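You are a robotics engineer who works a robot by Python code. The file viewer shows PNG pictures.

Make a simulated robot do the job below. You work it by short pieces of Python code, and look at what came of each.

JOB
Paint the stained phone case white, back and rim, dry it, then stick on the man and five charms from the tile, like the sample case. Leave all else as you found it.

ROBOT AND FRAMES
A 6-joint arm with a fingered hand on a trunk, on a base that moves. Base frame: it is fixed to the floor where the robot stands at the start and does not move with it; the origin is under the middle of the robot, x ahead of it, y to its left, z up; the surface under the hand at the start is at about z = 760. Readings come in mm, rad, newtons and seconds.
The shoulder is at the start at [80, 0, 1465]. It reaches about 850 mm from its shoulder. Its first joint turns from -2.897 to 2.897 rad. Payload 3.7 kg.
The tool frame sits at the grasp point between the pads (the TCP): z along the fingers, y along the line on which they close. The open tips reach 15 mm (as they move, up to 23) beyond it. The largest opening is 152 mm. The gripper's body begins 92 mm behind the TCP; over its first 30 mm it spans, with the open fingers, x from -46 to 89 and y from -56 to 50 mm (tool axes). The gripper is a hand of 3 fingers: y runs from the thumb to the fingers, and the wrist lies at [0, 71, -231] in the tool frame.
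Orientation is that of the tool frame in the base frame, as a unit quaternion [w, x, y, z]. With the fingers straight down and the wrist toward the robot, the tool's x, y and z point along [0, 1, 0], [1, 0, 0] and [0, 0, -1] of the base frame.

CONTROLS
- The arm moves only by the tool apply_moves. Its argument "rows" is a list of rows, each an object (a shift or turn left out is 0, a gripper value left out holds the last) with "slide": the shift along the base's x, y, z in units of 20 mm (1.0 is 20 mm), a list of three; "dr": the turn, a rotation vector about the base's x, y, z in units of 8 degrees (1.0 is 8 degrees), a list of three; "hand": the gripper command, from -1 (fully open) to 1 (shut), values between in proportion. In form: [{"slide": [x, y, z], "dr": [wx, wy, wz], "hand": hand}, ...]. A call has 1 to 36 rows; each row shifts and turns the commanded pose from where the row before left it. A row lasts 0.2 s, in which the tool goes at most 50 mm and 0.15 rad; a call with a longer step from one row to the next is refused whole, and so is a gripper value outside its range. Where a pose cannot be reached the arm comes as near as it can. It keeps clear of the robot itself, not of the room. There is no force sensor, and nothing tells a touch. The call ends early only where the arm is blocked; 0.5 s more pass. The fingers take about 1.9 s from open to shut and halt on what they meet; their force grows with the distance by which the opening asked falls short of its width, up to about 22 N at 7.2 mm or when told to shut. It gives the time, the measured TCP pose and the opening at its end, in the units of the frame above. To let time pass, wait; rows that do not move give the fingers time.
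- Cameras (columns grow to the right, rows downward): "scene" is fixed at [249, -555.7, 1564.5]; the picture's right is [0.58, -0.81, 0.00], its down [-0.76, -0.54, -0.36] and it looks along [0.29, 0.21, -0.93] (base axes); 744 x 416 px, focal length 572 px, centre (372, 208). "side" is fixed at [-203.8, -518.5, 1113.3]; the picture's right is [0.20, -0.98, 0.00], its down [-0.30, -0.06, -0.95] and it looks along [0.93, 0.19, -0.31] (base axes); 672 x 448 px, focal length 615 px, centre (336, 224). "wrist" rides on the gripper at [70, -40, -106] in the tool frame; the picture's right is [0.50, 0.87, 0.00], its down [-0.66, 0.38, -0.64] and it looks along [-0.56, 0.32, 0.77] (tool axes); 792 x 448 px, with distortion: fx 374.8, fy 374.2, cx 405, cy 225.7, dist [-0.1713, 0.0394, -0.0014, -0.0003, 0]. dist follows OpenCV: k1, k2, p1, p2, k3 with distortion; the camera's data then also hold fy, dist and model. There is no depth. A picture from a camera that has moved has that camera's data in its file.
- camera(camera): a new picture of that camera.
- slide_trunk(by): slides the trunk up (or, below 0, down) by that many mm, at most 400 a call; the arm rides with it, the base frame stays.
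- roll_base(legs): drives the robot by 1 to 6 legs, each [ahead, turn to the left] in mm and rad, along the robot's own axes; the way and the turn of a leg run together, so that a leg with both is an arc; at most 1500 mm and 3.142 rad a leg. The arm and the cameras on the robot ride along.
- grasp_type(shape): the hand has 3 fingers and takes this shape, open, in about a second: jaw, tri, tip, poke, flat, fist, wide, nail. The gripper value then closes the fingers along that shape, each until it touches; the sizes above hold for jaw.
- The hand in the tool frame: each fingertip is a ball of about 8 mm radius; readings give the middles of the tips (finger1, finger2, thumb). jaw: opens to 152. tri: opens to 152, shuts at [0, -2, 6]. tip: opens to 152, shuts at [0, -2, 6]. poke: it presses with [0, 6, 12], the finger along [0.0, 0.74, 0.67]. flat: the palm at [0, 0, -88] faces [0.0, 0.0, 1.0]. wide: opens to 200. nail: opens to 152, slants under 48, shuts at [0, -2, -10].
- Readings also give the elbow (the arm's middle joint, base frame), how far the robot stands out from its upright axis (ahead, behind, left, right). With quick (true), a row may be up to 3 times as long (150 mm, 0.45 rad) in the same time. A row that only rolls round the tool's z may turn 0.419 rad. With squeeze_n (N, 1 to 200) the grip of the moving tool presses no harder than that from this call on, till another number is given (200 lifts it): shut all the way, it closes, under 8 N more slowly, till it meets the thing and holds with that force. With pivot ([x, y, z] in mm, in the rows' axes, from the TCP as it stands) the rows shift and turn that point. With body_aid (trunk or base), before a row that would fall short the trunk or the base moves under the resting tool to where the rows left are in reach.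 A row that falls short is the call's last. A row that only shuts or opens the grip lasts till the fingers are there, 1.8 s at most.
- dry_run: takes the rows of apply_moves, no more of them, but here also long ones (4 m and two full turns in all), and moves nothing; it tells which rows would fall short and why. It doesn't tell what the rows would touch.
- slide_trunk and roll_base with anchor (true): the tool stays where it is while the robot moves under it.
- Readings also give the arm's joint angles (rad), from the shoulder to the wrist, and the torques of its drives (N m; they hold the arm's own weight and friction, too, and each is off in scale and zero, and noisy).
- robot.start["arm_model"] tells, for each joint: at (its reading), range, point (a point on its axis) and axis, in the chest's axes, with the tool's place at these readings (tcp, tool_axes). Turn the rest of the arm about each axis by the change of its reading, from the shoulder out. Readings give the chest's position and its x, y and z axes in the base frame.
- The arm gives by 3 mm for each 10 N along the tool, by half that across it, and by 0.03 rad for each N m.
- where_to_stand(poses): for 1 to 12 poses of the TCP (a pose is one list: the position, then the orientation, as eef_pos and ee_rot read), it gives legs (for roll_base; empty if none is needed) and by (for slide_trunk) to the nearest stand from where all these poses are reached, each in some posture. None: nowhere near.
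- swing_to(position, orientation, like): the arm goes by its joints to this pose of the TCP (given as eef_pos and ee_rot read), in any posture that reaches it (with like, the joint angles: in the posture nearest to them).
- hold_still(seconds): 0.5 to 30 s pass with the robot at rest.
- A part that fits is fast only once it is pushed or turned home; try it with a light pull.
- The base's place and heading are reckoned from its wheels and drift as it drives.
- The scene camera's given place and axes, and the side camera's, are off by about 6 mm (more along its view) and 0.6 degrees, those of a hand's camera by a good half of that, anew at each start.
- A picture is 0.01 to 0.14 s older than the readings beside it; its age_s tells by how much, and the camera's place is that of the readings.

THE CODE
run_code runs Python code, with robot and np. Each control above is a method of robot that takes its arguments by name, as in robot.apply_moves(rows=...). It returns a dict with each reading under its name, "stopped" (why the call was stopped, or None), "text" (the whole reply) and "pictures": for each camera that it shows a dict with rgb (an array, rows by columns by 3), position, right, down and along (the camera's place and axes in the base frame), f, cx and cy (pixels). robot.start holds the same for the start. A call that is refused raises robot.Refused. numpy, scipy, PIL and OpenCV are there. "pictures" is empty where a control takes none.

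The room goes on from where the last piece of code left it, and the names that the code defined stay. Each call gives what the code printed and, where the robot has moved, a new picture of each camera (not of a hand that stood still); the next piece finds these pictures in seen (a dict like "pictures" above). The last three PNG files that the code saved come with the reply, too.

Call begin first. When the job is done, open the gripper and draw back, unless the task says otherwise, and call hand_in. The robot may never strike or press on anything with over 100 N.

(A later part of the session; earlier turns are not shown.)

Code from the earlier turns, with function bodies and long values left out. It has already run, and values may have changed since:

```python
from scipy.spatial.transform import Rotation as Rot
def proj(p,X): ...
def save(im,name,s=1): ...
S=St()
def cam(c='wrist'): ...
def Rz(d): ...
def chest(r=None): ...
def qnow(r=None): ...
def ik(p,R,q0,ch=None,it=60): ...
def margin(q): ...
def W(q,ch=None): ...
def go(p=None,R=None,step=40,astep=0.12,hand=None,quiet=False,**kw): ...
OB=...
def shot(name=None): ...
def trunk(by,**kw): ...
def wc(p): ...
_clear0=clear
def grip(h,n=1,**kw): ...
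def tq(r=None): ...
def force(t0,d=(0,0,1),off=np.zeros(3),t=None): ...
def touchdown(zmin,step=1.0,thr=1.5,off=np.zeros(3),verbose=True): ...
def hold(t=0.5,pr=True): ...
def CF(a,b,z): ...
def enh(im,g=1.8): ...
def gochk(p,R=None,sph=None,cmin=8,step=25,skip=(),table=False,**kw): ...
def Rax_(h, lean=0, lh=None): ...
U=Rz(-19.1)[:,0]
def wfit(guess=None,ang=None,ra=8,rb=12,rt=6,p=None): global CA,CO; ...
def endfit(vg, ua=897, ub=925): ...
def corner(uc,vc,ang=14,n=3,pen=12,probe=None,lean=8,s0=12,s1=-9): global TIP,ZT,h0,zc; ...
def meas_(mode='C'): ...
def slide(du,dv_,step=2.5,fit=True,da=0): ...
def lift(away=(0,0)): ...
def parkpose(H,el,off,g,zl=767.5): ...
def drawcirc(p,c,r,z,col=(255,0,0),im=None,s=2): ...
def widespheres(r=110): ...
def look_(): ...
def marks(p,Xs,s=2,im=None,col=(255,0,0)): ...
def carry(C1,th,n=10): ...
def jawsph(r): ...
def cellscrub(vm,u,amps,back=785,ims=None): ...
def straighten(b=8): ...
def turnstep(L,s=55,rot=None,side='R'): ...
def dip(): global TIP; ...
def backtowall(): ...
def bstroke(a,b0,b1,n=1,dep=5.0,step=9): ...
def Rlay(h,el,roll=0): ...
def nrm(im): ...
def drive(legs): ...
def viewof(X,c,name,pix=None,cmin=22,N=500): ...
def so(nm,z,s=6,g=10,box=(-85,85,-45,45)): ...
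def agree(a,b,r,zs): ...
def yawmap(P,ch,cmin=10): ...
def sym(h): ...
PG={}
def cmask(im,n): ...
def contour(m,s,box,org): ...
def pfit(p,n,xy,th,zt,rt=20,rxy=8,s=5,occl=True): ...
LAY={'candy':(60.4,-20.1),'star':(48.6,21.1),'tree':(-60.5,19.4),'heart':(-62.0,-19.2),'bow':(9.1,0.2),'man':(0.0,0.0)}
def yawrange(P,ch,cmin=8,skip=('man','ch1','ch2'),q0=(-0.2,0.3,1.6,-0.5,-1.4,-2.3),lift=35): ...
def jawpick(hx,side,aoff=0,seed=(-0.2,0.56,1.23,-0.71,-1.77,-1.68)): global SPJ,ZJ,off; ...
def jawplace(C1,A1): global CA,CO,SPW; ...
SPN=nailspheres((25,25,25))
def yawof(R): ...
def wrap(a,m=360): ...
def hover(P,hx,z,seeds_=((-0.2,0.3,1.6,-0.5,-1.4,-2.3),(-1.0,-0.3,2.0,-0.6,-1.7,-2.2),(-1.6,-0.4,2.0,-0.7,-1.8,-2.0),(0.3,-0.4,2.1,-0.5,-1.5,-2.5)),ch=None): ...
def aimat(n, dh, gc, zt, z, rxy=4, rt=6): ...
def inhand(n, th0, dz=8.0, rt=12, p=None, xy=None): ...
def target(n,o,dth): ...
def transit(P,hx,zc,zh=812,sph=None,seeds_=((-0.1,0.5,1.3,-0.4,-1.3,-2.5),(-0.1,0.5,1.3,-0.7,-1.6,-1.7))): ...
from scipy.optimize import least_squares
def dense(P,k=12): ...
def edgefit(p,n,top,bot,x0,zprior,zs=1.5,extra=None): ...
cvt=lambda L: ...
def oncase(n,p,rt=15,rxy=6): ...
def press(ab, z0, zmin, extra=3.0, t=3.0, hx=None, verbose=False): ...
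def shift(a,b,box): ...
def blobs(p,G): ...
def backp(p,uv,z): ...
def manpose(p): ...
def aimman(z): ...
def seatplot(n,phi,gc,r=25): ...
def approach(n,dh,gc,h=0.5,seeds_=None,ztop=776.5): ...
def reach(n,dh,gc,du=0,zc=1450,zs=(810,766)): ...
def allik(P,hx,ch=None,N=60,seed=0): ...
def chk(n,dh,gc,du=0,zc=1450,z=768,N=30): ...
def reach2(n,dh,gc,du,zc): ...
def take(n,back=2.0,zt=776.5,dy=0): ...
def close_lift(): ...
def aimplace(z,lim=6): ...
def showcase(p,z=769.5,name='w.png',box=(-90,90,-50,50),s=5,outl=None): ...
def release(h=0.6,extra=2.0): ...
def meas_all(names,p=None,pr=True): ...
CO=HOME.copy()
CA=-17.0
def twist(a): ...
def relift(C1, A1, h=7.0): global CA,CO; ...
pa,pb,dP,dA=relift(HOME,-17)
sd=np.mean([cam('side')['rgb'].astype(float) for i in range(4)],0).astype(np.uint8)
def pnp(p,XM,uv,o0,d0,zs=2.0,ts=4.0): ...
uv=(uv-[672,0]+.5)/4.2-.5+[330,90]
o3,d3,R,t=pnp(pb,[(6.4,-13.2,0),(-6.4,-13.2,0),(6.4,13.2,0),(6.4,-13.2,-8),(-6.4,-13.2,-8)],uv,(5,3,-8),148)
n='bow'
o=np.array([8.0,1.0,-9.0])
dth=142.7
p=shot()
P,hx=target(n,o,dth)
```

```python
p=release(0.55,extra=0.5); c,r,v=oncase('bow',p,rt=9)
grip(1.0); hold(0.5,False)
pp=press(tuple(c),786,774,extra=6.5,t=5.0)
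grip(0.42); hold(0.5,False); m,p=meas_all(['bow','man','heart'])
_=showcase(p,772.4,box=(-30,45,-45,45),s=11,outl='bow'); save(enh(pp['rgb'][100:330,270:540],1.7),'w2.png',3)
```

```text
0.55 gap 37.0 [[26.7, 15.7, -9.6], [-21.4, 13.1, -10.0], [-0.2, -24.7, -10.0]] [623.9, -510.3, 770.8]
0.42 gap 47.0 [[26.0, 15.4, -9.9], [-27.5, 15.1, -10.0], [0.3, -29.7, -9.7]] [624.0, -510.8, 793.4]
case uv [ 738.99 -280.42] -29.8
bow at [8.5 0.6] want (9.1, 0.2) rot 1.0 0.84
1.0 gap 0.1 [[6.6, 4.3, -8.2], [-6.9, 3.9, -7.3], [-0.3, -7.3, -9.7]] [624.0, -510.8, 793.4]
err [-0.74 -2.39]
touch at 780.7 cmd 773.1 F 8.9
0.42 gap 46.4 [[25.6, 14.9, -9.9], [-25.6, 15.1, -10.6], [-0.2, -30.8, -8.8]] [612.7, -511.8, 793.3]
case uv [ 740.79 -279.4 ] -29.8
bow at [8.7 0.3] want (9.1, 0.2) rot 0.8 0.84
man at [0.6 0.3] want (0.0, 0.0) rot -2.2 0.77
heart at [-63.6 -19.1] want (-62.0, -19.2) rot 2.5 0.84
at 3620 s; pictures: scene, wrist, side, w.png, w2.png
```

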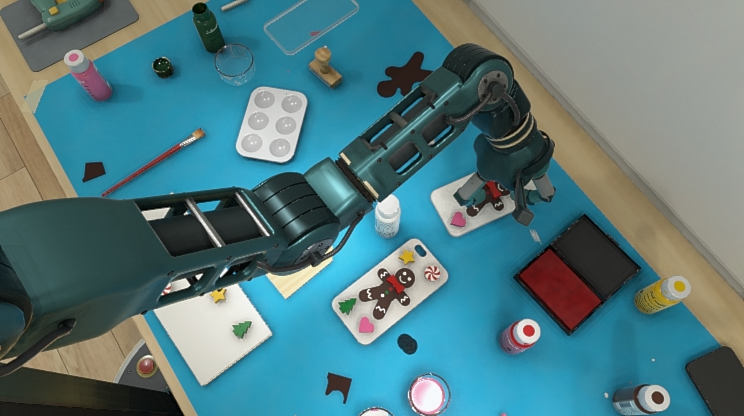

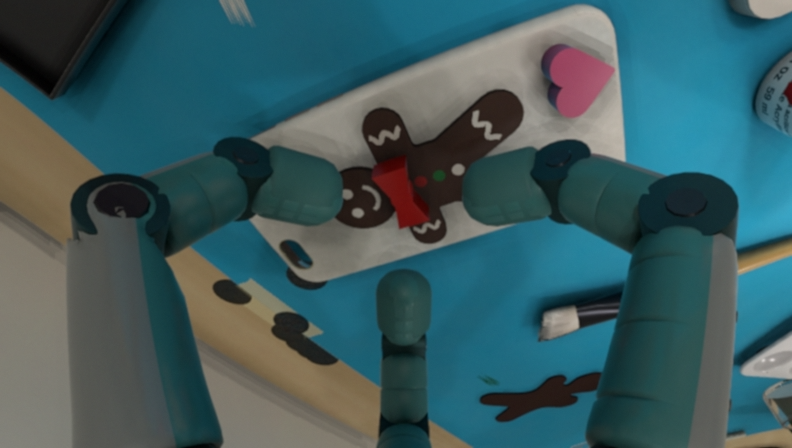

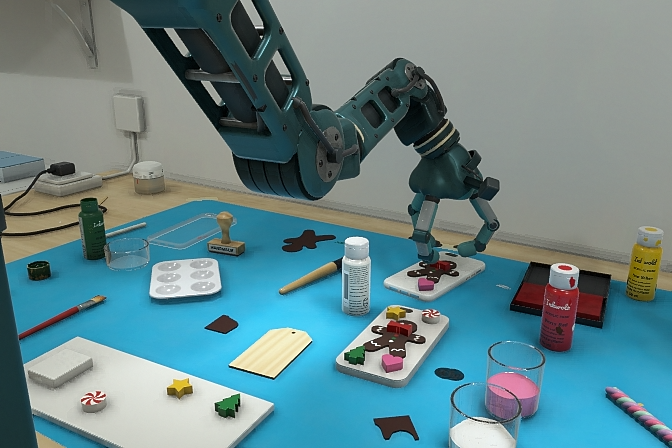

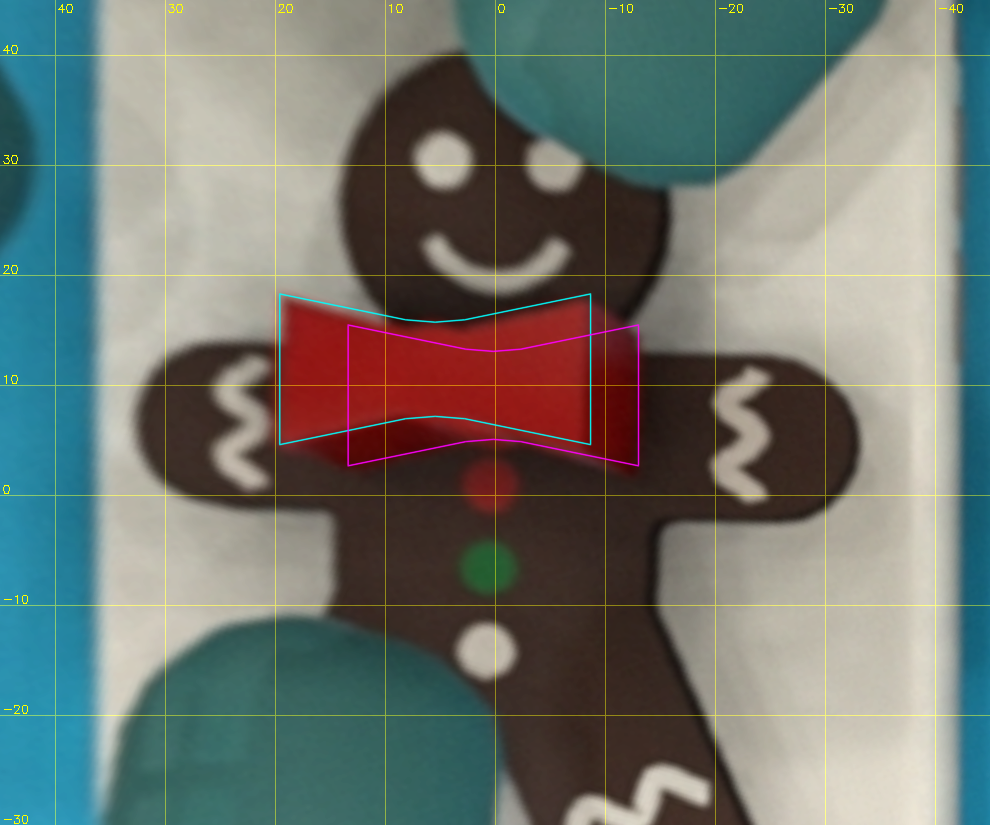

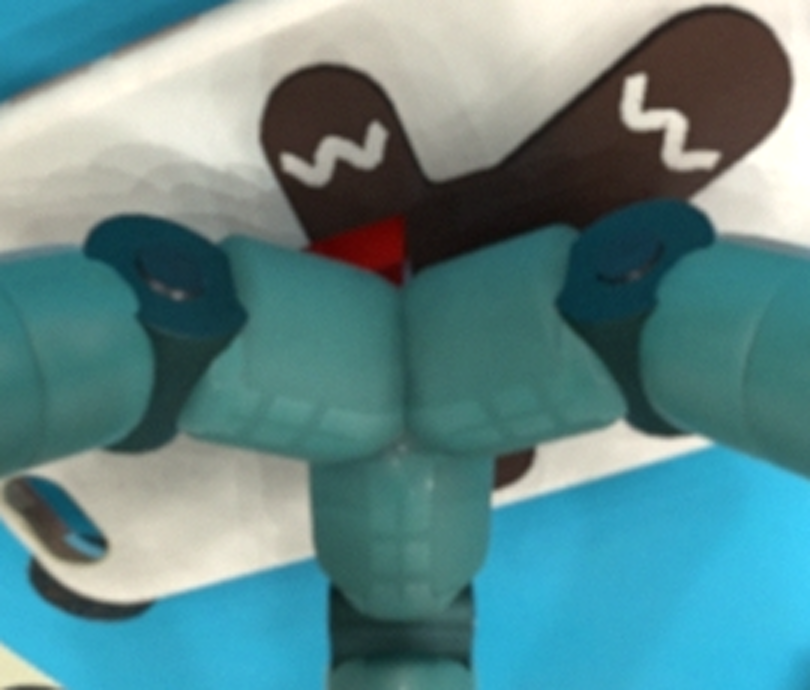

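```python
def pushtest(n,hx,k,ab0,dist,zmeas,h=0.5,names=None):
    # finger k (heading hx+90+120k) pushes level toward the hand's centre
    grip(h); X=CF(*ab0,0); go(np.r_[X[:2],790],Rax_(hx),step=8,quiet=True); hold(0.5,False); p=shot(); wfit(p=p,ra=4,rb=4,rt=3)
    e=(CF(*ab0,0)-p['Tp'])[:2]; dz=S.p[2]-(p['Tp'][2]+W(qnow())[0][2])/2
    go(np.r_[S.p[:2]+e,zmeas+dz],step=4,quiet=True); hold(0.5,False); pa=shot(); wfit(p=pa,ra=4,rb=4,rt=3); C0,A0=CO.copy(),CA; T0=tq(); print('z',pa['Tp'][2].round(1),W(qnow())[0][2].round(1))
    a=np.radians(hx+90+120*k); d=-np.array([np.cos(a),np.sin(a),0]); P0=S.p.copy()
    go(P0+d*(dist-7),step=3,quiet=True); go(P0+d*dist,step=1.2,quiet=True); hold(0.5,False); pb=shot(); print('Fz',round(force(T0),1))
    go(P0+d*(dist-6),step=3,quiet=True); go(S.p+[0,0,21],step=5,quiet=True); hold(0.5,False)
    p=shot(); wfit(p=p,ra=7,rb=7,rt=6); print('case moved',(Rz(A0).T@(CO-C0)).round(1),round(CA-A0,1))
    for k_ in (names or [n]): oncase(k_,p,rt=6)
    save(enh(np.vstack([pa['rgb'][20:340],pb['rgb'][20:340]]),1.5),'w.png',1.3); return p
p=pushtest('bow',(CA+210)%360,2,(12,0.3),15,773.3,names=['bow','man'])
```

```text
0.5 gap 38.2 [[24.2, 13.8, -9.7], [-24.0, 14.0, -10.2], [0.3, -27.6, -10.4]] [612.7, -511.8, 793.2]
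case uv [ 740.76 -279.61] -29.6
case uv [ 740.38 -280.56] -29.8
z 772.3 771.7
Fz -0.3
case uv [ 741.7  -281.28] -29.9
case moved [ 1.4 -0.5  0. ] -0.2
bow at [8.9 0.3] want (9.1, 0.2) rot -1.5 0.82
man at [0.5 0.8] want (0.0, 0.0) rot -1.6 0.73
at 3629 s; pictures: scene, wrist, side, w.png
```

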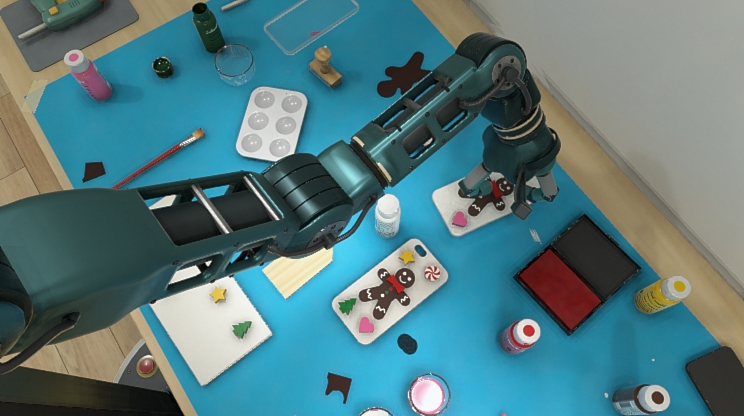

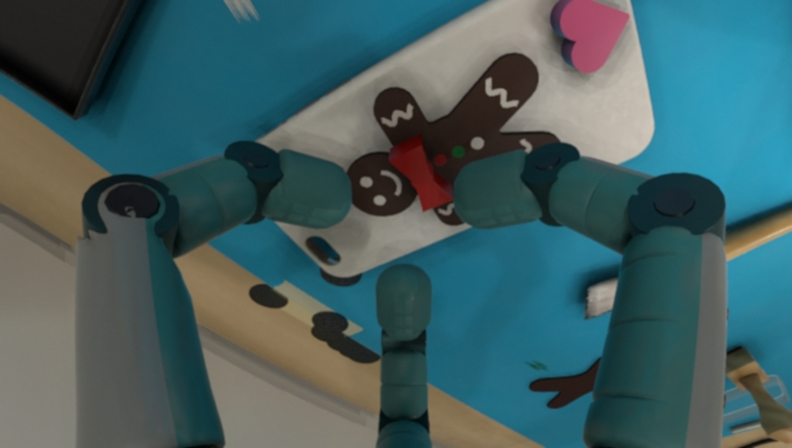

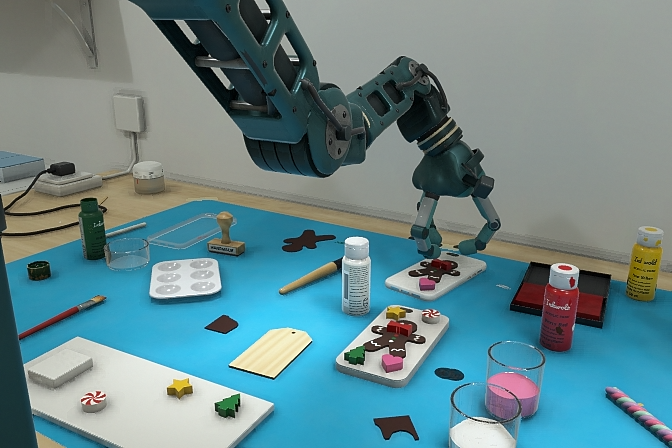

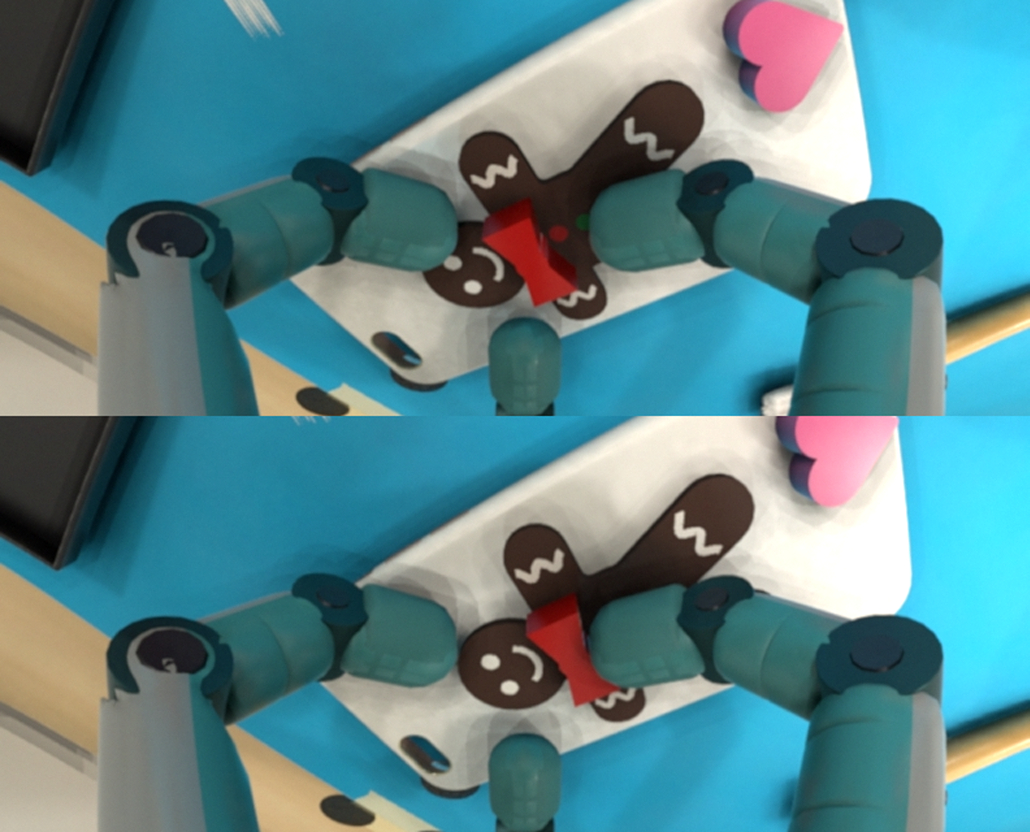

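```python
p=pushtest('bow',(CA+210)%360,2,(12,0.3),18.5,774,names=['bow','man'])
```

```text
0.5 gap 38.1 [[24.2, 13.8, -9.7], [-24.0, 14.0, -10.2], [0.3, -27.6, -10.4]] [625.4, -514.4, 793.1]
case uv [ 741.35 -280.85] -29.8
case uv [ 742.46 -281.14] -30.0
z 776.3 775.1
Fz -0.0
case uv [ 747.91 -281.3 ] -29.9
case moved [5.4 0.9 0. ] 0.2
bow at [8.7 0.3] want (9.1, 0.2) rot 1.1 0.81
man at [0.4 1. ] want (0.0, 0.0) rot -1.3 0.74
at 3639 s; pictures: scene, wrist, side, w.png
```

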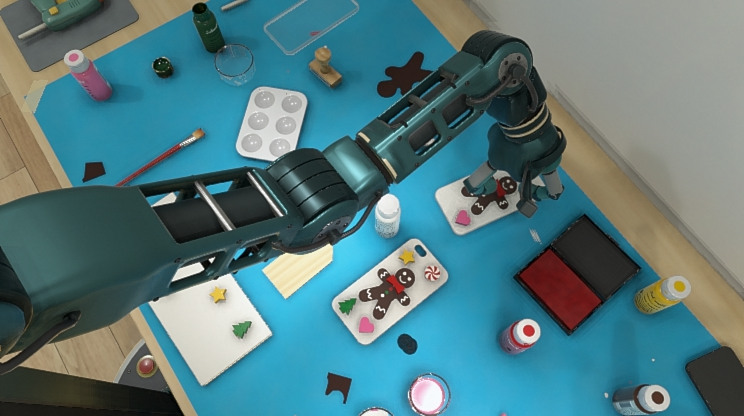

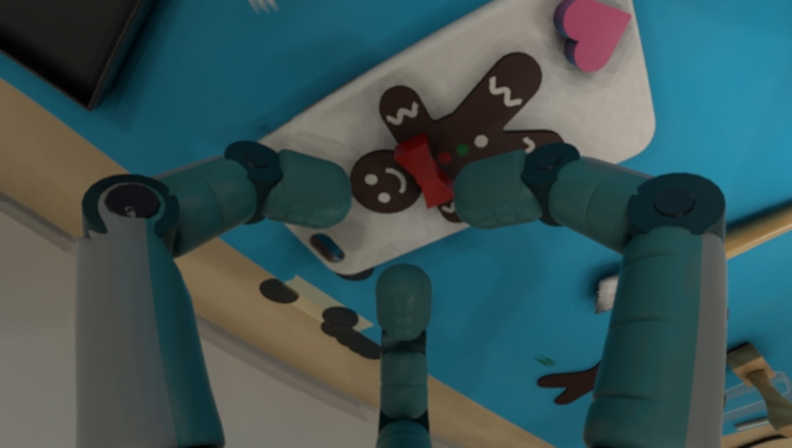

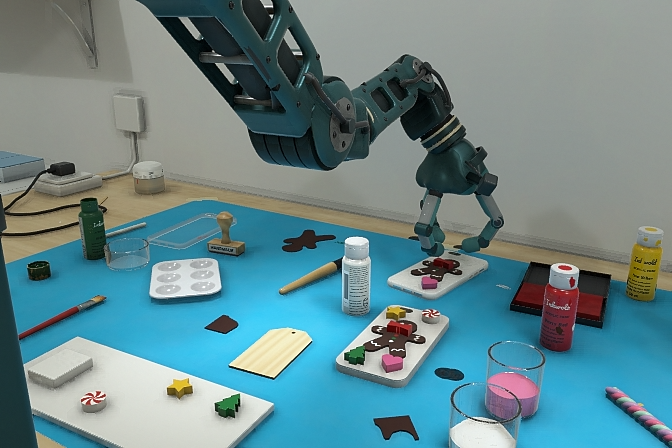

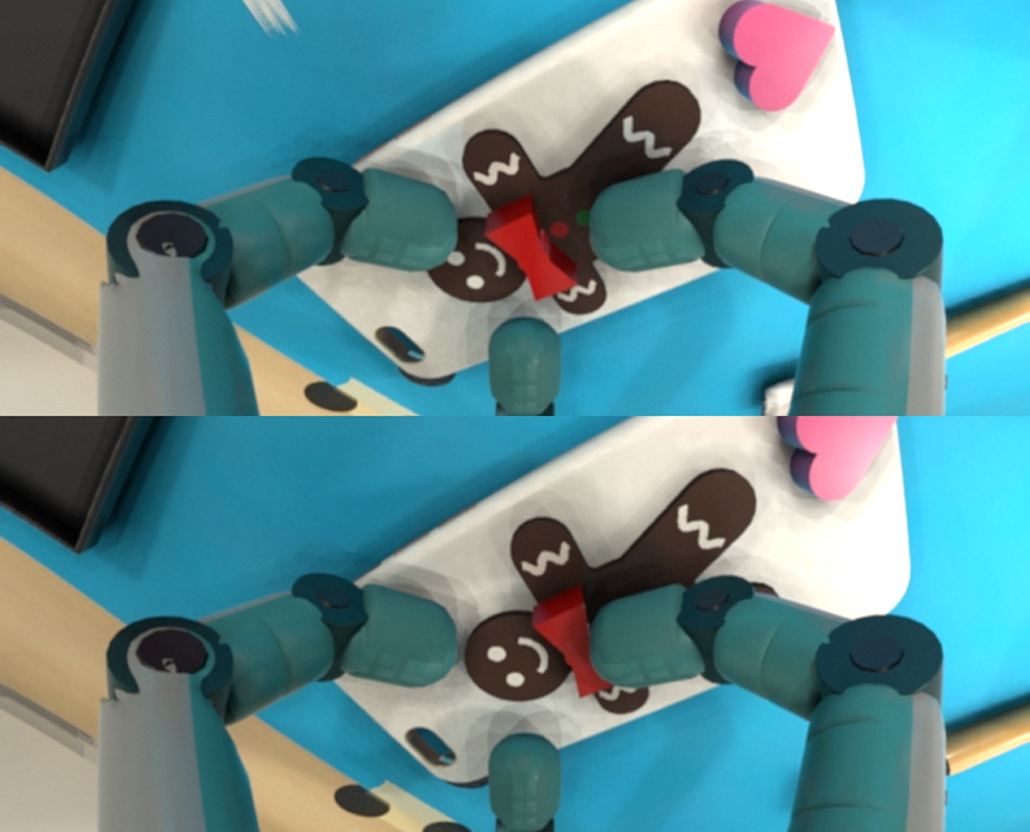

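```python
OB['case']=(CO[0],CO[1],85,782)
go(S.p+[0,0,25],step=10,quiet=True)
for n_,dh,gc,dus in (('tree',210,(-2,0),(60,45,30,-110,-130,-150)),('star',186,(0,0),(20,0,-40,-70,-100)),('candy',218,(0,0),(0,-30,-60,-90,-120))):
    for du in dus:
        print(n_,dh,du,[reach2(n_,dh,gc,du,zc) for zc in (1440,1470)])
cp,cR=chest()
def placeik(n_,dh,du,zc):
    ch=(np.r_[cp[:2],zc]+U*du,cR); P=CF(*LAY[n_],768); hx=(CA+dh)%360
    q,e=ik(P,Rax_(hx),np.array([-0.1,0.6,1.1,-0.7,-1.6,-1.7]),ch)
    if e>1e-3: return None
    q2,e=ik(P+[0,0,40],Rax_(hx),q,ch)
    return round(min(margin(q),margin(q2)),2),_clear0(P,Rax_(hx),q,ch,SPN,('case',),False)
for n_,dh in (('tree',210),('star',186),('candy',218)):
    for du in (40,0,-40): print('place',n_,du,[placeik(n_,dh,du,zc) for zc in (1210,1260,1310)])
```

```text
tree 210 60 [((0.14, 77), array([-1.5 , -0.6 ,  1.74, -0.4 , -1.72, -0.58])), ((0.23, 70), array([-1.5 , -0.55,  1.58, -0.39, -1.62, -0.54]))]
tree 210 45 [((0.24, 40), array([-1.25, -0.59,  1.73, -0.52, -1.62, -0.78])), ((0.33, 36), array([-1.25, -0.54,  1.58, -0.52, -1.53, -0.73]))]
tree 210 30 [((0.35, 6), array([-1.04, -0.58,  1.73, -0.61, -1.53, -0.95])), ((0.43, 5), array([-1.04, -0.53,  1.58, -0.61, -1.44, -0.89]))]
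tree 210 -110 [((0.66, -5), array([-0.32, -0.27,  1.57, -0.73, -1.2 , -1.57])), ((0.75, 3), array([-0.32, -0.23,  1.41, -0.77, -1.12, -1.48]))]
tree 210 -130 [((0.67, 12), array([-0.29, -0.22,  1.52, -0.73, -1.19, -1.6 ])), ((0.76, 20), array([-0.29, -0.18,  1.36, -0.77, -1.1 , -1.51]))]
tree 210 -150 [((0.68, 30), array([-0.27, -0.17,  1.48, -0.73, -1.18, -1.63])), ((0.77, 37), array([-0.27, -0.12,  1.31, -0.77, -1.09, -1.54]))]
star 186 20 [((0.01, 15), array([-1.07, -0.37,  1.63, -0.41, -1.84, -0.62])), ((0.11, 18), array([-1.07, -0.33,  1.48, -0.4 , -1.73, -0.58]))]
star 186 0 [((0.05, 9), array([-0.96, -0.34,  1.62, -0.46, -1.8 , -0.73])), ((0.14, 14), array([-0.96, -0.3 ,  1.46, -0.45, -1.7 , -0.68]))]
star 186 -40 [((0.12, 13), array([-0.78, -0.27,  1.57, -0.55, -1.73, -0.89])), ((0.21, 19), array([-0.78, -0.23,  1.41, -0.54, -1.63, -0.83]))]
star 186 -70 [((0.16, 25), array([-0.68, -0.21,  1.52, -0.59, -1.69, -0.98])), ((0.25, 31), array([-0.68, -0.17,  1.35, -0.58, -1.59, -0.92]))]
star 186 -100 [((0.2, 42), array([-0.6 , -0.14,  1.45, -0.62, -1.65, -1.05])), ((0.29, 48), array([-0.6 , -0.1 ,  1.29, -0.61, -1.55, -0.98]))]
candy 218 0 [((0.01, 66), array([-1.59, -0.32,  1.6 , -0.43, -1.84, -0.67])), ((0.11, 66), array([-1.59, -0.27,  1.44, -0.42, -1.73, -0.62]))]
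candy 218 -30 [((0.09, 52), array([-1.41, -0.31,  1.59, -0.52, -1.76, -0.83])), ((0.19, 53), array([-1.41, -0.27,  1.44, -0.51, -1.66, -0.77]))]
candy 218 -60 [((0.18, 39), array([-1.24, -0.29,  1.58, -0.58, -1.68, -0.97])), ((0.27, 42), array([-1.24, -0.25,  1.42, -0.58, -1.58, -0.91]))]
candy 218 -90 [((0.26, 33), array([-1.09, -0.26,  1.56, -0.64, -1.6 , -1.09])), ((0.35, 37), array([-1.09, -0.22,  1.39, -0.64, -1.51, -1.02]))]
candy 218 -120 [((0.33, 34), array([-0.96, -0.22,  1.52, -0.67, -1.53, -1.2 ])), ((0.42, 39), array([-0.96, -0.17,  1.36, -0.68, -1.44, -1.12]))]
place tree 40 [(0.08, (12.8, 'white', 4)), (0.2, (12.8, 'white', 4)), (0.34, (12.8, 'white', 4))]
place tree 0 [(0.14, (12.8, 'white', 4)), (0.27, (12.8, 'white', 4)), (0.4, (12.8, 'white', 4))]
place tree -40 [(0.22, (12.8, 'white', 4)), (0.35, (12.8, 'white', 4)), (0.49, (12.8, 'white', 4))]
place star 40 [(0.13, (55.7, 'ink2', 20)), (0.26, (55.7, 'ink2', 20)), None]
place star 0 [None, None, None]
place star -40 [None, None, None]
place candy 40 [(0.42, (27.9, 'ink2', 19)), (0.55, (27.9, 'ink2', 19)), (0.71, (27.9, 'ink2', 19))]
place candy 0 [(0.54, (27.9, 'ink2', 19)), (0.56, (27.9, 'ink2', 19)), None]
place candy -40 [None, None, None]
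at 3640 s; pictures: scene, wrist, side
```

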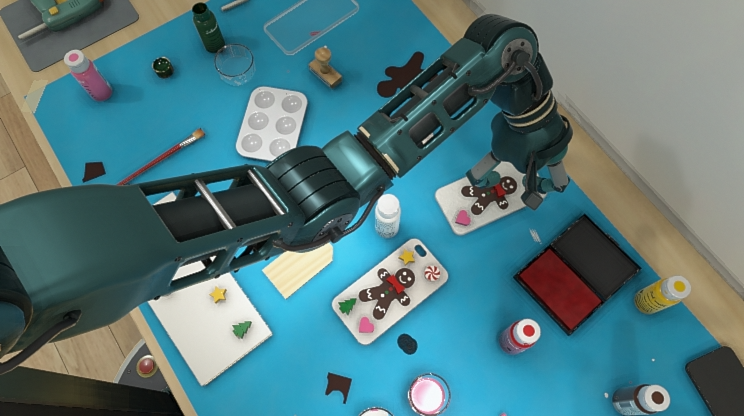

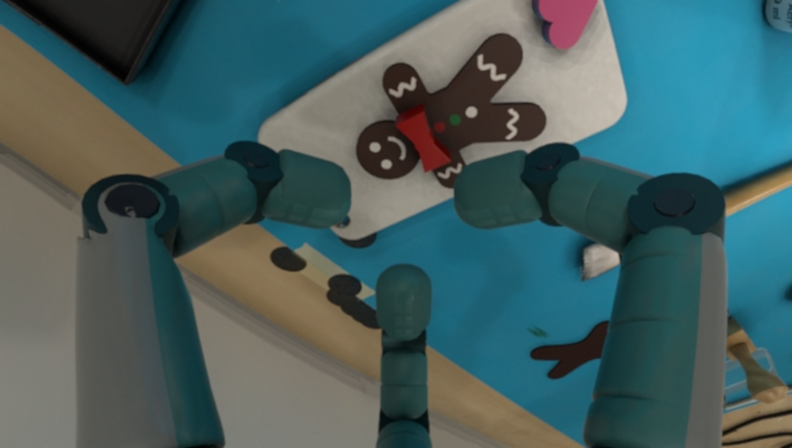

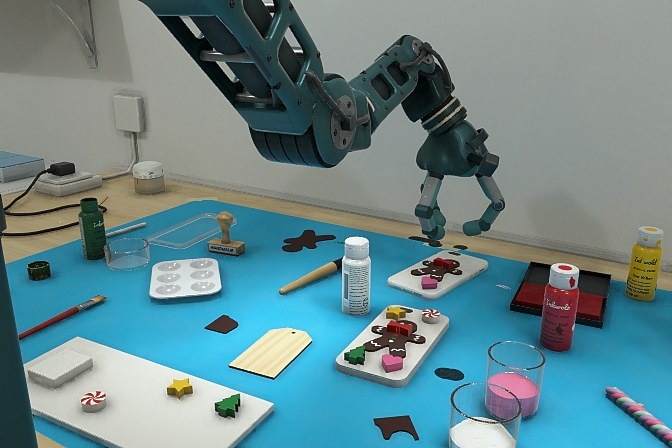

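```python
trunk(1455-chest()[0][2]); drive([[45,0]])
n='tree'; p=approach('tree',215,(-0.5,0),0.5,seeds_=[(-1.25,-0.59,1.73,-0.52,-1.62,-0.78)])
```

```text
trunk [67.8, -274.0, 1456.7] [631.4, -519.3, 1022.4] None
base [110.2, -287.7, -0.331] [ 198.27 -235.8 ] None [676.6, -534.9, 1020.3]
198.5 [-1.34 -0.65  1.89 -0.53 -1.71 -0.82] [-1.34 -0.58  1.65 -0.52 -1.57 -0.75] 61.09638695101529 51.435736510560275 (67.5, 'samp1', 20)
0.5 gap 38.1 [[24.2, 13.8, -9.7], [-24.0, 14.0, -10.2], [0.3, -27.6, -10.4]] [674.0, -534.4, 1022.5]
tree [ 241.83 -332.52  -16.74] 0.83 err [2.06 0.49] -0.2 z 794.2
tree [ 242.25 -333.27  -16.11] 0.83 err [-0.08  0.42] 0.5 z 784.3
at 3653 s; pictures: scene, wrist, side, w2.png, w.png
```

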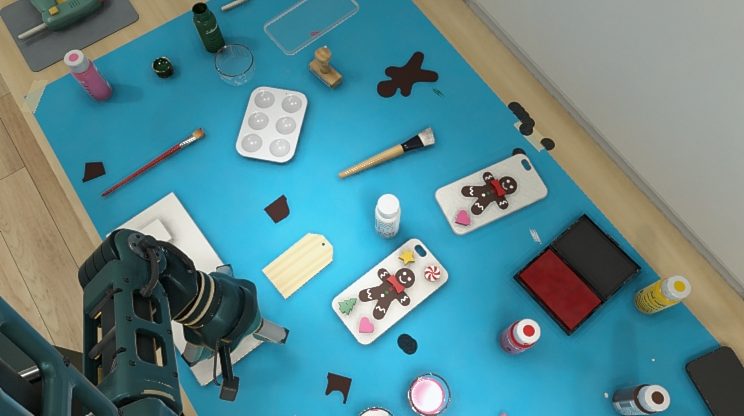

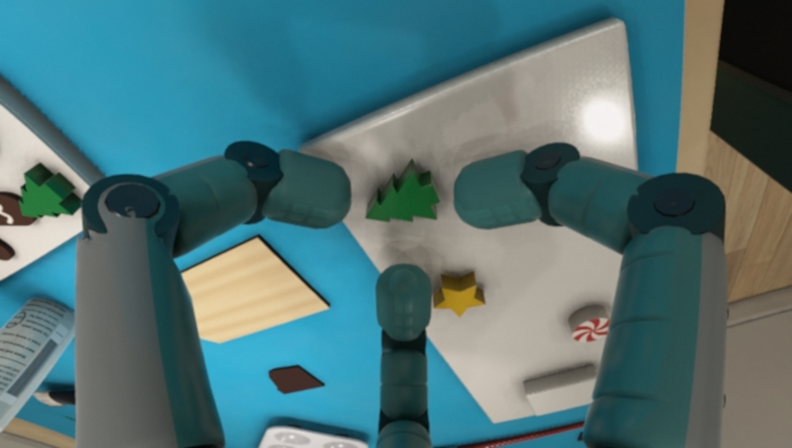

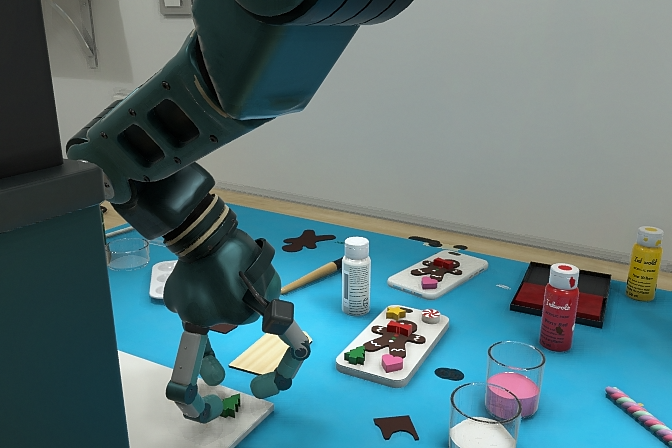

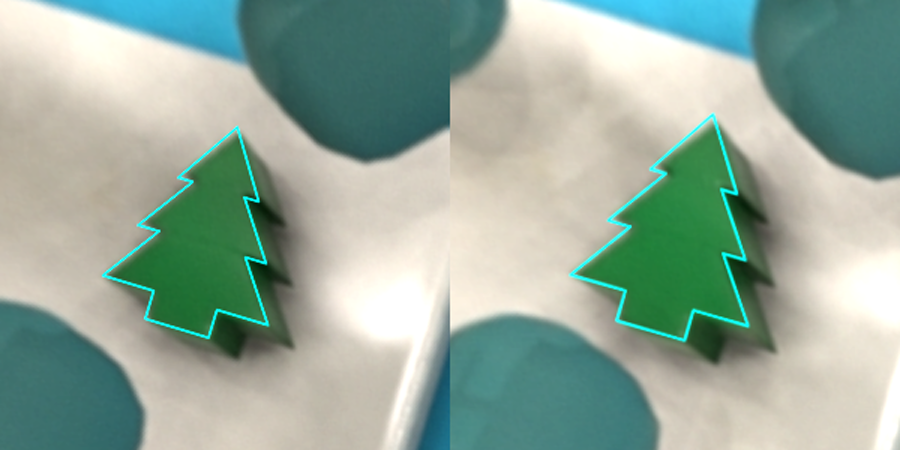

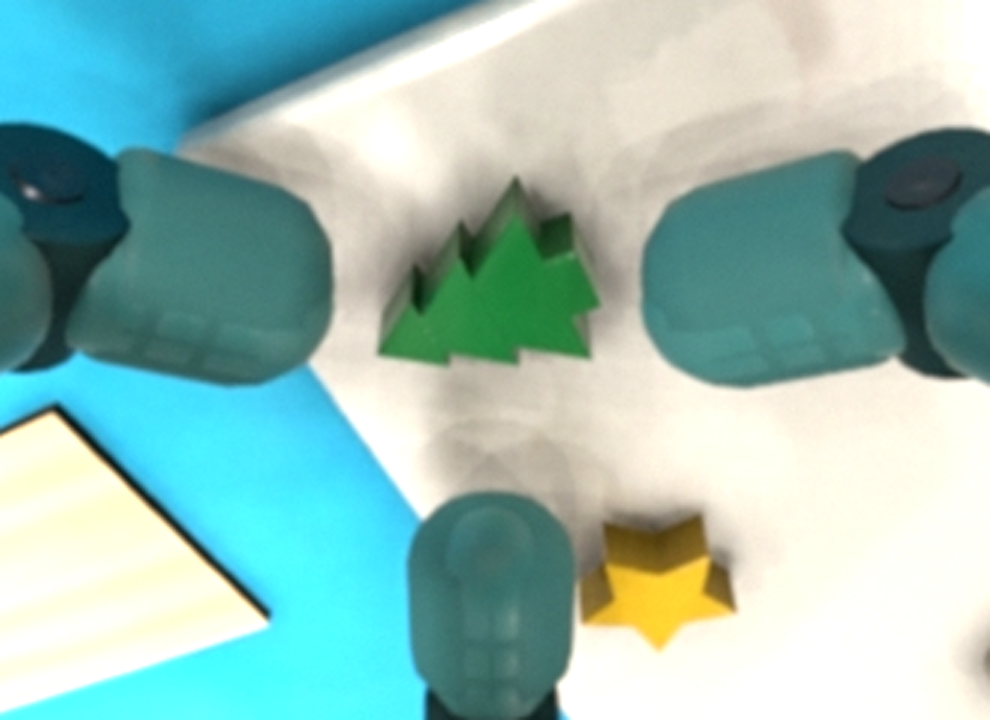

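```python
def feel(zlo=765.0):
    # down in 1 mm steps till the torques change or the measured height is zlo
    dz=S.p[2]-W(qnow())[0][2]; go(np.r_[S.p[:2],772+dz],step=3,quiet=True); hold(0.5,False); T0=tq(); log=[]
    for k in range(10):
        go(S.p-[0,0,0.9],quiet=True); hold(0.5,False); z=W(qnow())[0][2]; f=force(T0); log.append((round(S.p[2],1),round(z,1),S.last['eef_pos'][2],round(f,1)))
        if f>1.2 or z<zlo: break
    print(log); return z
z=feel(); go(S.p+[0,0,4.2],quiet=True)
pa,pb,pc=close_lift(); print(pa['Tp'],W(qnow())[0])
for dz in (5,7): print(inhand('tree',145,dz=dz,p=pc,rt=15)[:3])
print(inhand('tree',145,dz=6.5,p=pa,rt=9)[:3])
```

```text
[(np.float64(767.6), np.float64(769.9), 769.0, 0.1), (np.float64(766.7), np.float64(769.9), 769.0, 0.2), (np.float64(765.8), np.float64(768.5), 767.9, 0.1), (np.float64(764.9), np.float64(767.9), 766.9, 0.2), (np.float64(764.0), np.float64(767.1), 766.5, 1.7)]
1.0 gap 14.3 [[16.8, 9.8, -10.3], [-10.7, 6.1, -9.1], [1.0, -15.3, -9.7]] [240.2, -332.9, 770.1]
hold 3664.0 14.8 [[16.8, 9.8, -10.3], [-10.9, 5.8, -9.8], [1.0, -15.3, -9.7]] [240.1, -332.9, 770.0] [0.44, -2.9, -0.04, 3.18, -0.43, -0.42, -0.09]
hold 3666.0 14.5 [[16.8, 9.8, -10.3], [-10.9, 5.8, -9.8], [1.0, -15.3, -9.7]] [240.8, -332.9, 786.1] [0.45, -2.64, -0.04, 3.66, -0.46, -0.36, -0.07]
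[ 241.11 -333.41  769.29] [ 240.64 -333.8   786.74]
(array([-0.95,  1.43, -4.99]), np.float64(154.52649807389838), 0.84)
(array([ 0.51,  1.6 , -7.01]), np.float64(160.65385320216046), 0.84)
(array([-0.45, -0.06, -6.5 ]), np.float64(144.56003193587105), 0.83)
at 3666 s; pictures: scene, wrist, side, w.png
```

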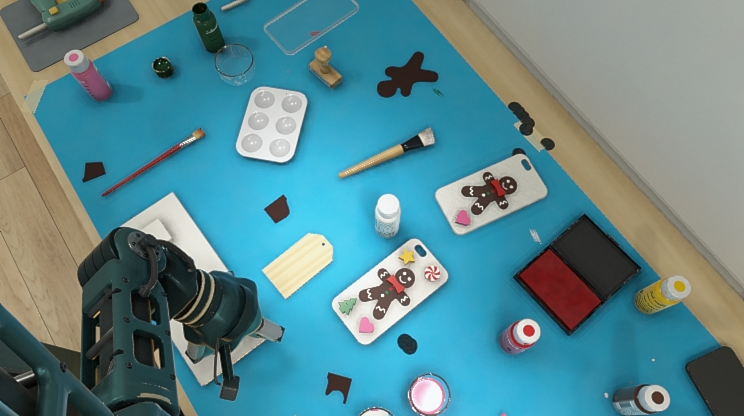

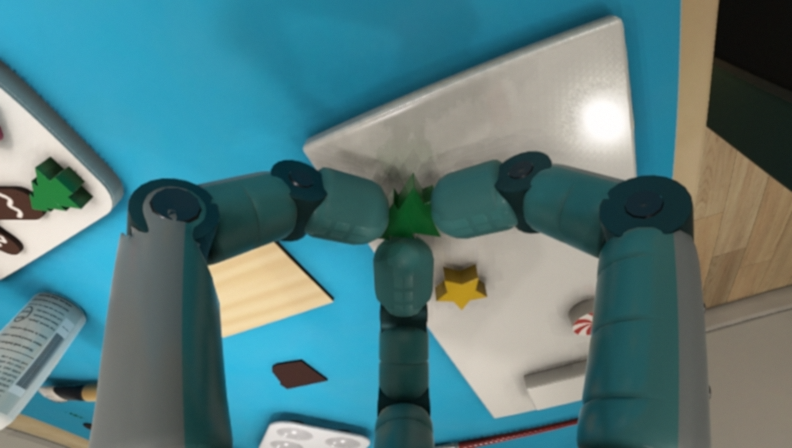

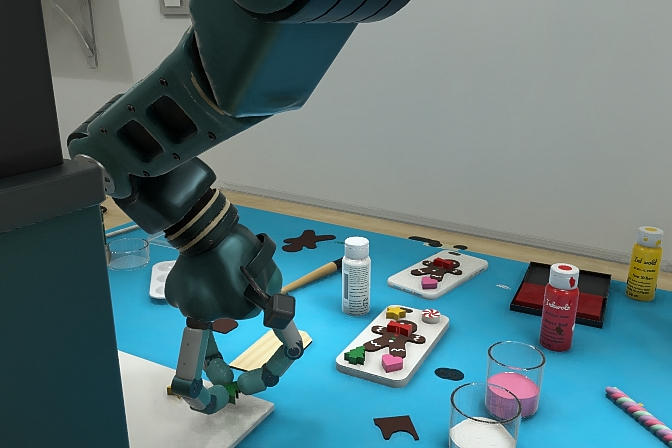

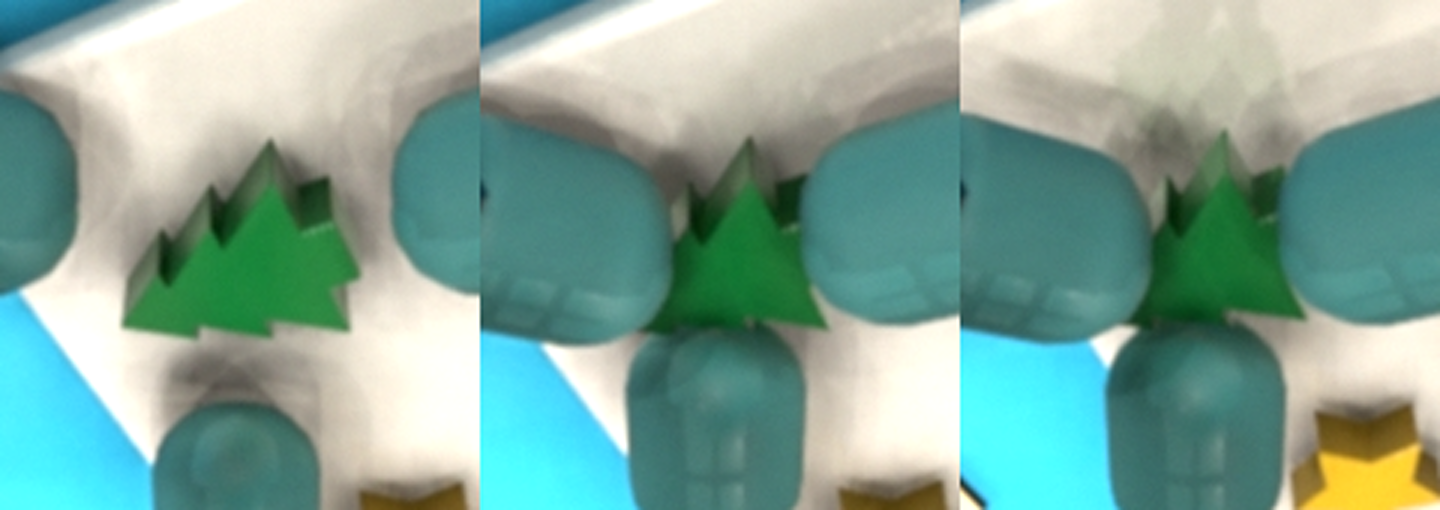

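```python
n='tree'; o=np.array([-0.45,0.0,-5.3]); dth=144.8
go(S.p+[0,0,30],step=10,quiet=True)
P,hx=target(n,o,dth); print(P,hx)
transit(P,hx,1310,zh=868); hold(0.5)
p=shot(); wfit(p=p,ra=8,rb=8,rt=4); pt1=p
save(np.hstack([enh(q_['rgb'][130:300,325:485],1.6) for q_ in (pc,p)]),'w.png',3)
```

```text
[ 571.44 -463.64    0.  ] 185.33488387097995
place posture [-0.12  0.27  1.47 -0.66 -1.51 -1.91] [-0.12  0.33  1.76 -0.68 -1.79 -2.13] (13.1, 'white', 4)
trunk [110.0, -288.4, 1310.8] [567.1, -460.0, 870.9] None
hold 3673.6 13.9 [[16.8, 9.8, -10.3], [-10.9, 5.8, -9.8], [0.7, -14.1, -9.7]] [567.1, -460.0, 870.4] [0.51, 10.68, 0.02, 4.75, -0.54, 0.33, -0.06]
case uv [ 746.71 -283.37] -30.2
at 3674 s; pictures: scene, wrist, side, w.png
```

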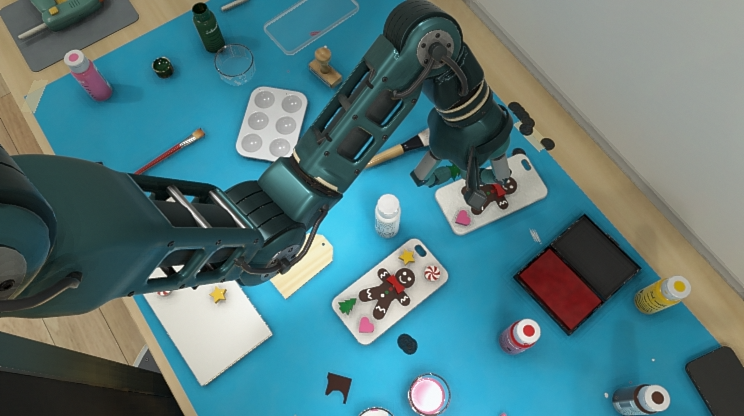

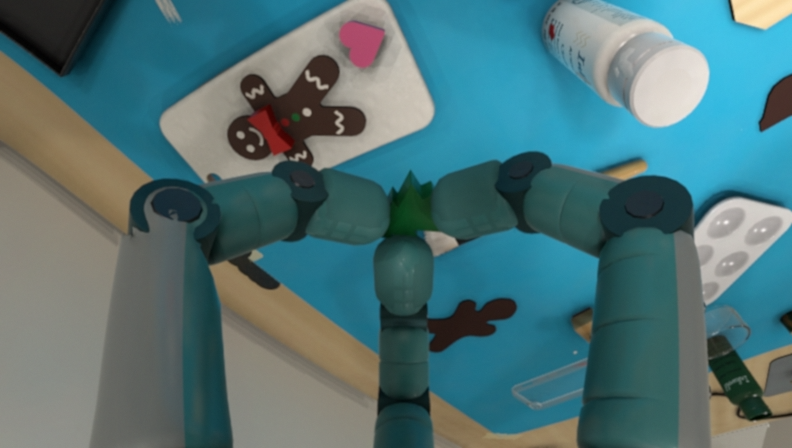

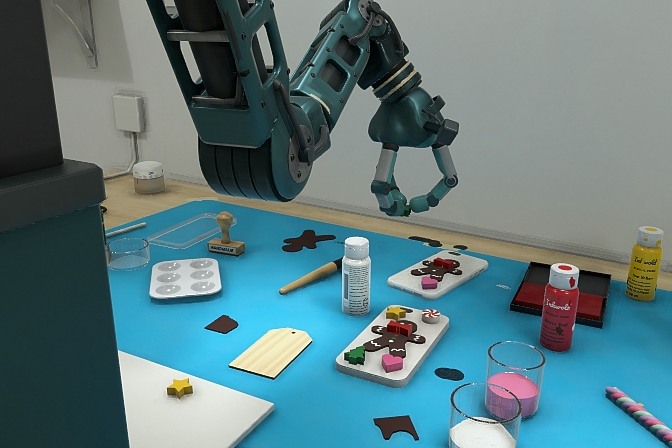

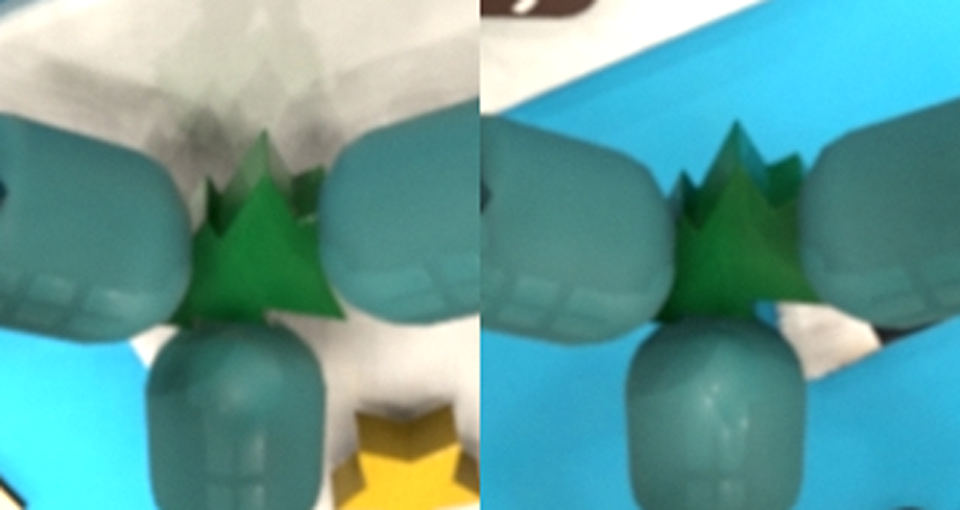

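```python
P,hx=target(n,o,dth)
gochk(np.r_[P[:2],786],Rax_(hx),sph=SPN,skip=('case',),step=22,cmin=5)
p=shot(); wfit(p=p,ra=5,rb=5,rt=3); print(S.last['fingertips'],p['Tp'])
save(enh(p['rgb'][150:260,360:470],1.9),'w.png',8); print(PG['tree'].round(1).tolist())
```

```text
case uv [ 745.18 -283.61] -30.1
[[16.8, 9.8, -10.3], [-10.9, 5.8, -9.8], [0.7, -14.1, -9.7]] [ 568.47 -465.82  784.61]
[[14.0, 0.0], [5.3, 5.6], [5.3, 3.6], [-2.3, 8.9], [-2.3, 6.0], [-10.1, 11.5], [-10.1, 4.4], [-14.0, 4.4], [-14.0, -4.4], [-10.1, -4.4], [-10.1, -11.5], [-2.3, -6.0], [-2.3, -8.9], [5.3, -3.6], [5.3, -5.6], [14.0, -0.0]]
at 3675 s; pictures: scene, wrist, side, w.png
```

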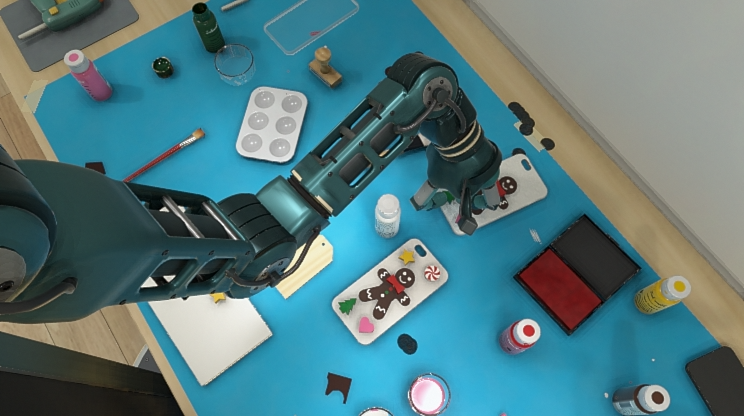

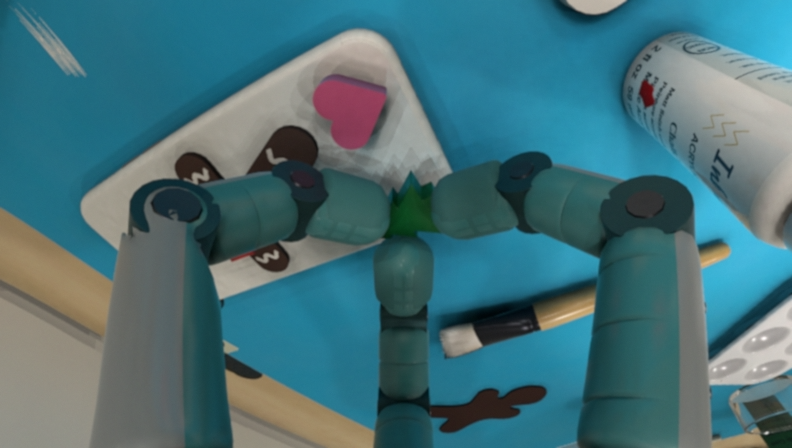

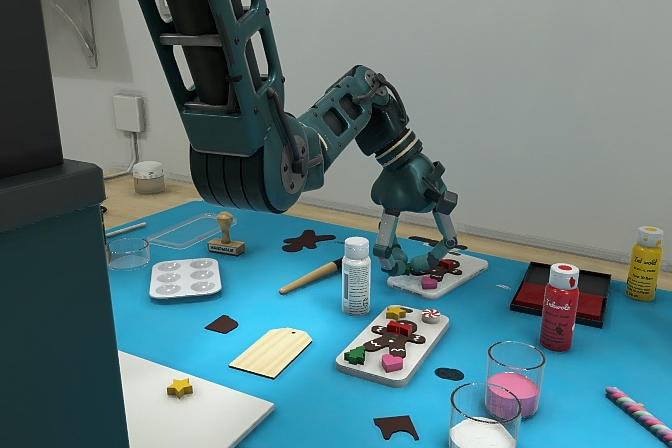

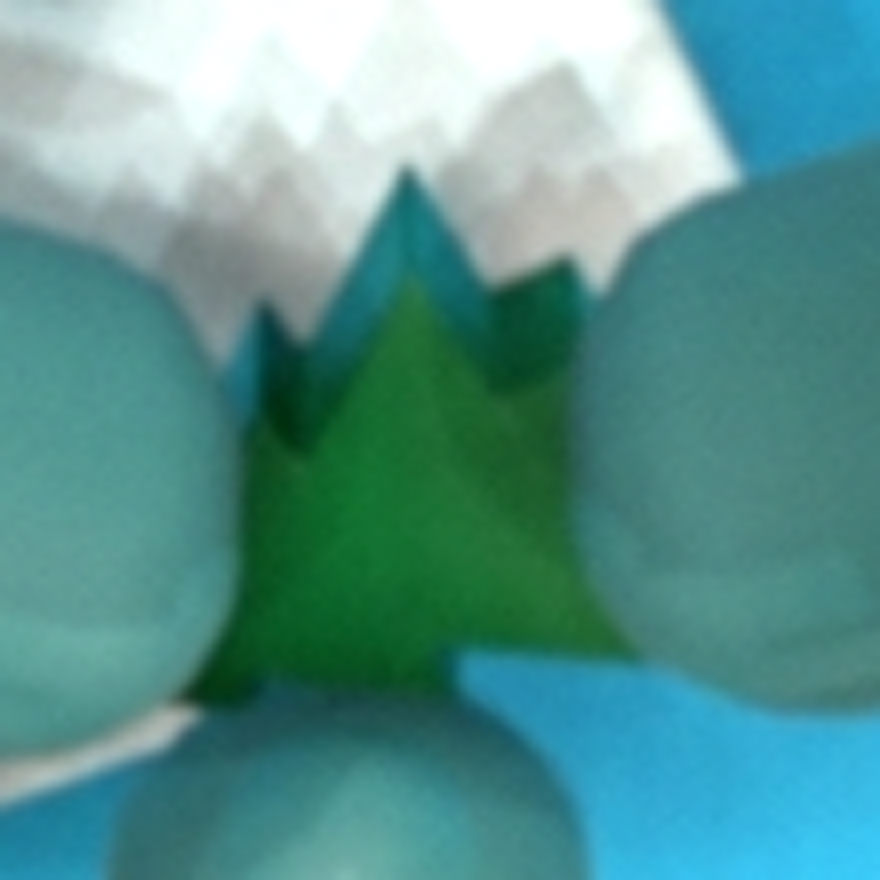

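```python
XM=[(-10.1,-11.5,0),(-10.1,-11.5,-8),(-2.3,-8.9,-8),(-2.3,-8.9,0),(-2.3,-6,0),(-10.1,-4.4,0),(-10.1,-4.4,-8),(-14,-4.4,-8),(-2.3,6,0),(5.3,3.6,0)]
uv=np.array([(412,275),(408,163),(267,297),(258,420),(305,455),(497,398),(490,290),(572,255),(457,652),(262,683)],float); uv=(uv+.5)/8-.5+[360,150]
o3,d3,R,t=pnp(p,XM,uv,(-0.45,0,-4),145,zs=0.7,ts=8); print(o3,d3,Rz(CA).T@R[:,2])
```

```text
res [-0.8  0.4 -0.9  0.8  0.8 -0.5  2.  -2.3  0.2  0.4 -0.3  1.3 -0.6  0.4 -0.5 -0.4 -1.1 -0.3  1.2 -0.1  1.3 -0.1 -0. ] tilt [-0.6 -0.3]
[ 0.64 -0.48 -4.88] 150.0415346695999 [-0.01  0.01  1.  ]
at 3675 s; pictures: none, as the robot has not moved
```

```python
o=np.array([0.3,-0.3,-4.4]); dth=150.0
aimplace(779.5); aimplace(777.5)
print(touchdown(S.p[2]-9,0.7,1.5),S.p[2])
p=shot(); wfit(p=p,ra=4,rb=4,rt=3); P,hx=target(n,o,dth); print(Rz(CA).T@(p['Tp']-P),wrap(hx-yawof(p['TR'])))
_=showcase(p,769.5,box=(-88,-25,-42,45),s=11,outl='tree')
```

```text
case uv [ 745.18 -283.61] -30.1
err [0.56 1.41] -4.8 z 784.6
case uv [ 746.46 -282.18] -30.0
err [-0.63  0.84] -0.2 z 780.7
z 777.0 meas 776.9 fk 777.7 F 0.13 [ 0.51 10.67  5.09 -0.61  0.18 -0.06]
z 776.3 meas 776.1 fk 777.3 F -0.02 [ 0.54 11.    5.02 -0.61  0.18 -0.08]
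z 775.6 meas 774.0 fk 775.5 F 0.11 [ 0.53 10.7   5.01 -0.62  0.19 -0.06]
z 774.9 meas 773.7 fk 775.4 F 1.80 [ 0.41 10.25  4.51 -0.49  0.1  -0.07]
True 774.8525899399998
case uv [ 745.98 -282.32] -30.1
[  0.28   0.1  773.8 ] 0.23710982258876356
at 3680 s; pictures: scene, wrist, side, w.png
```

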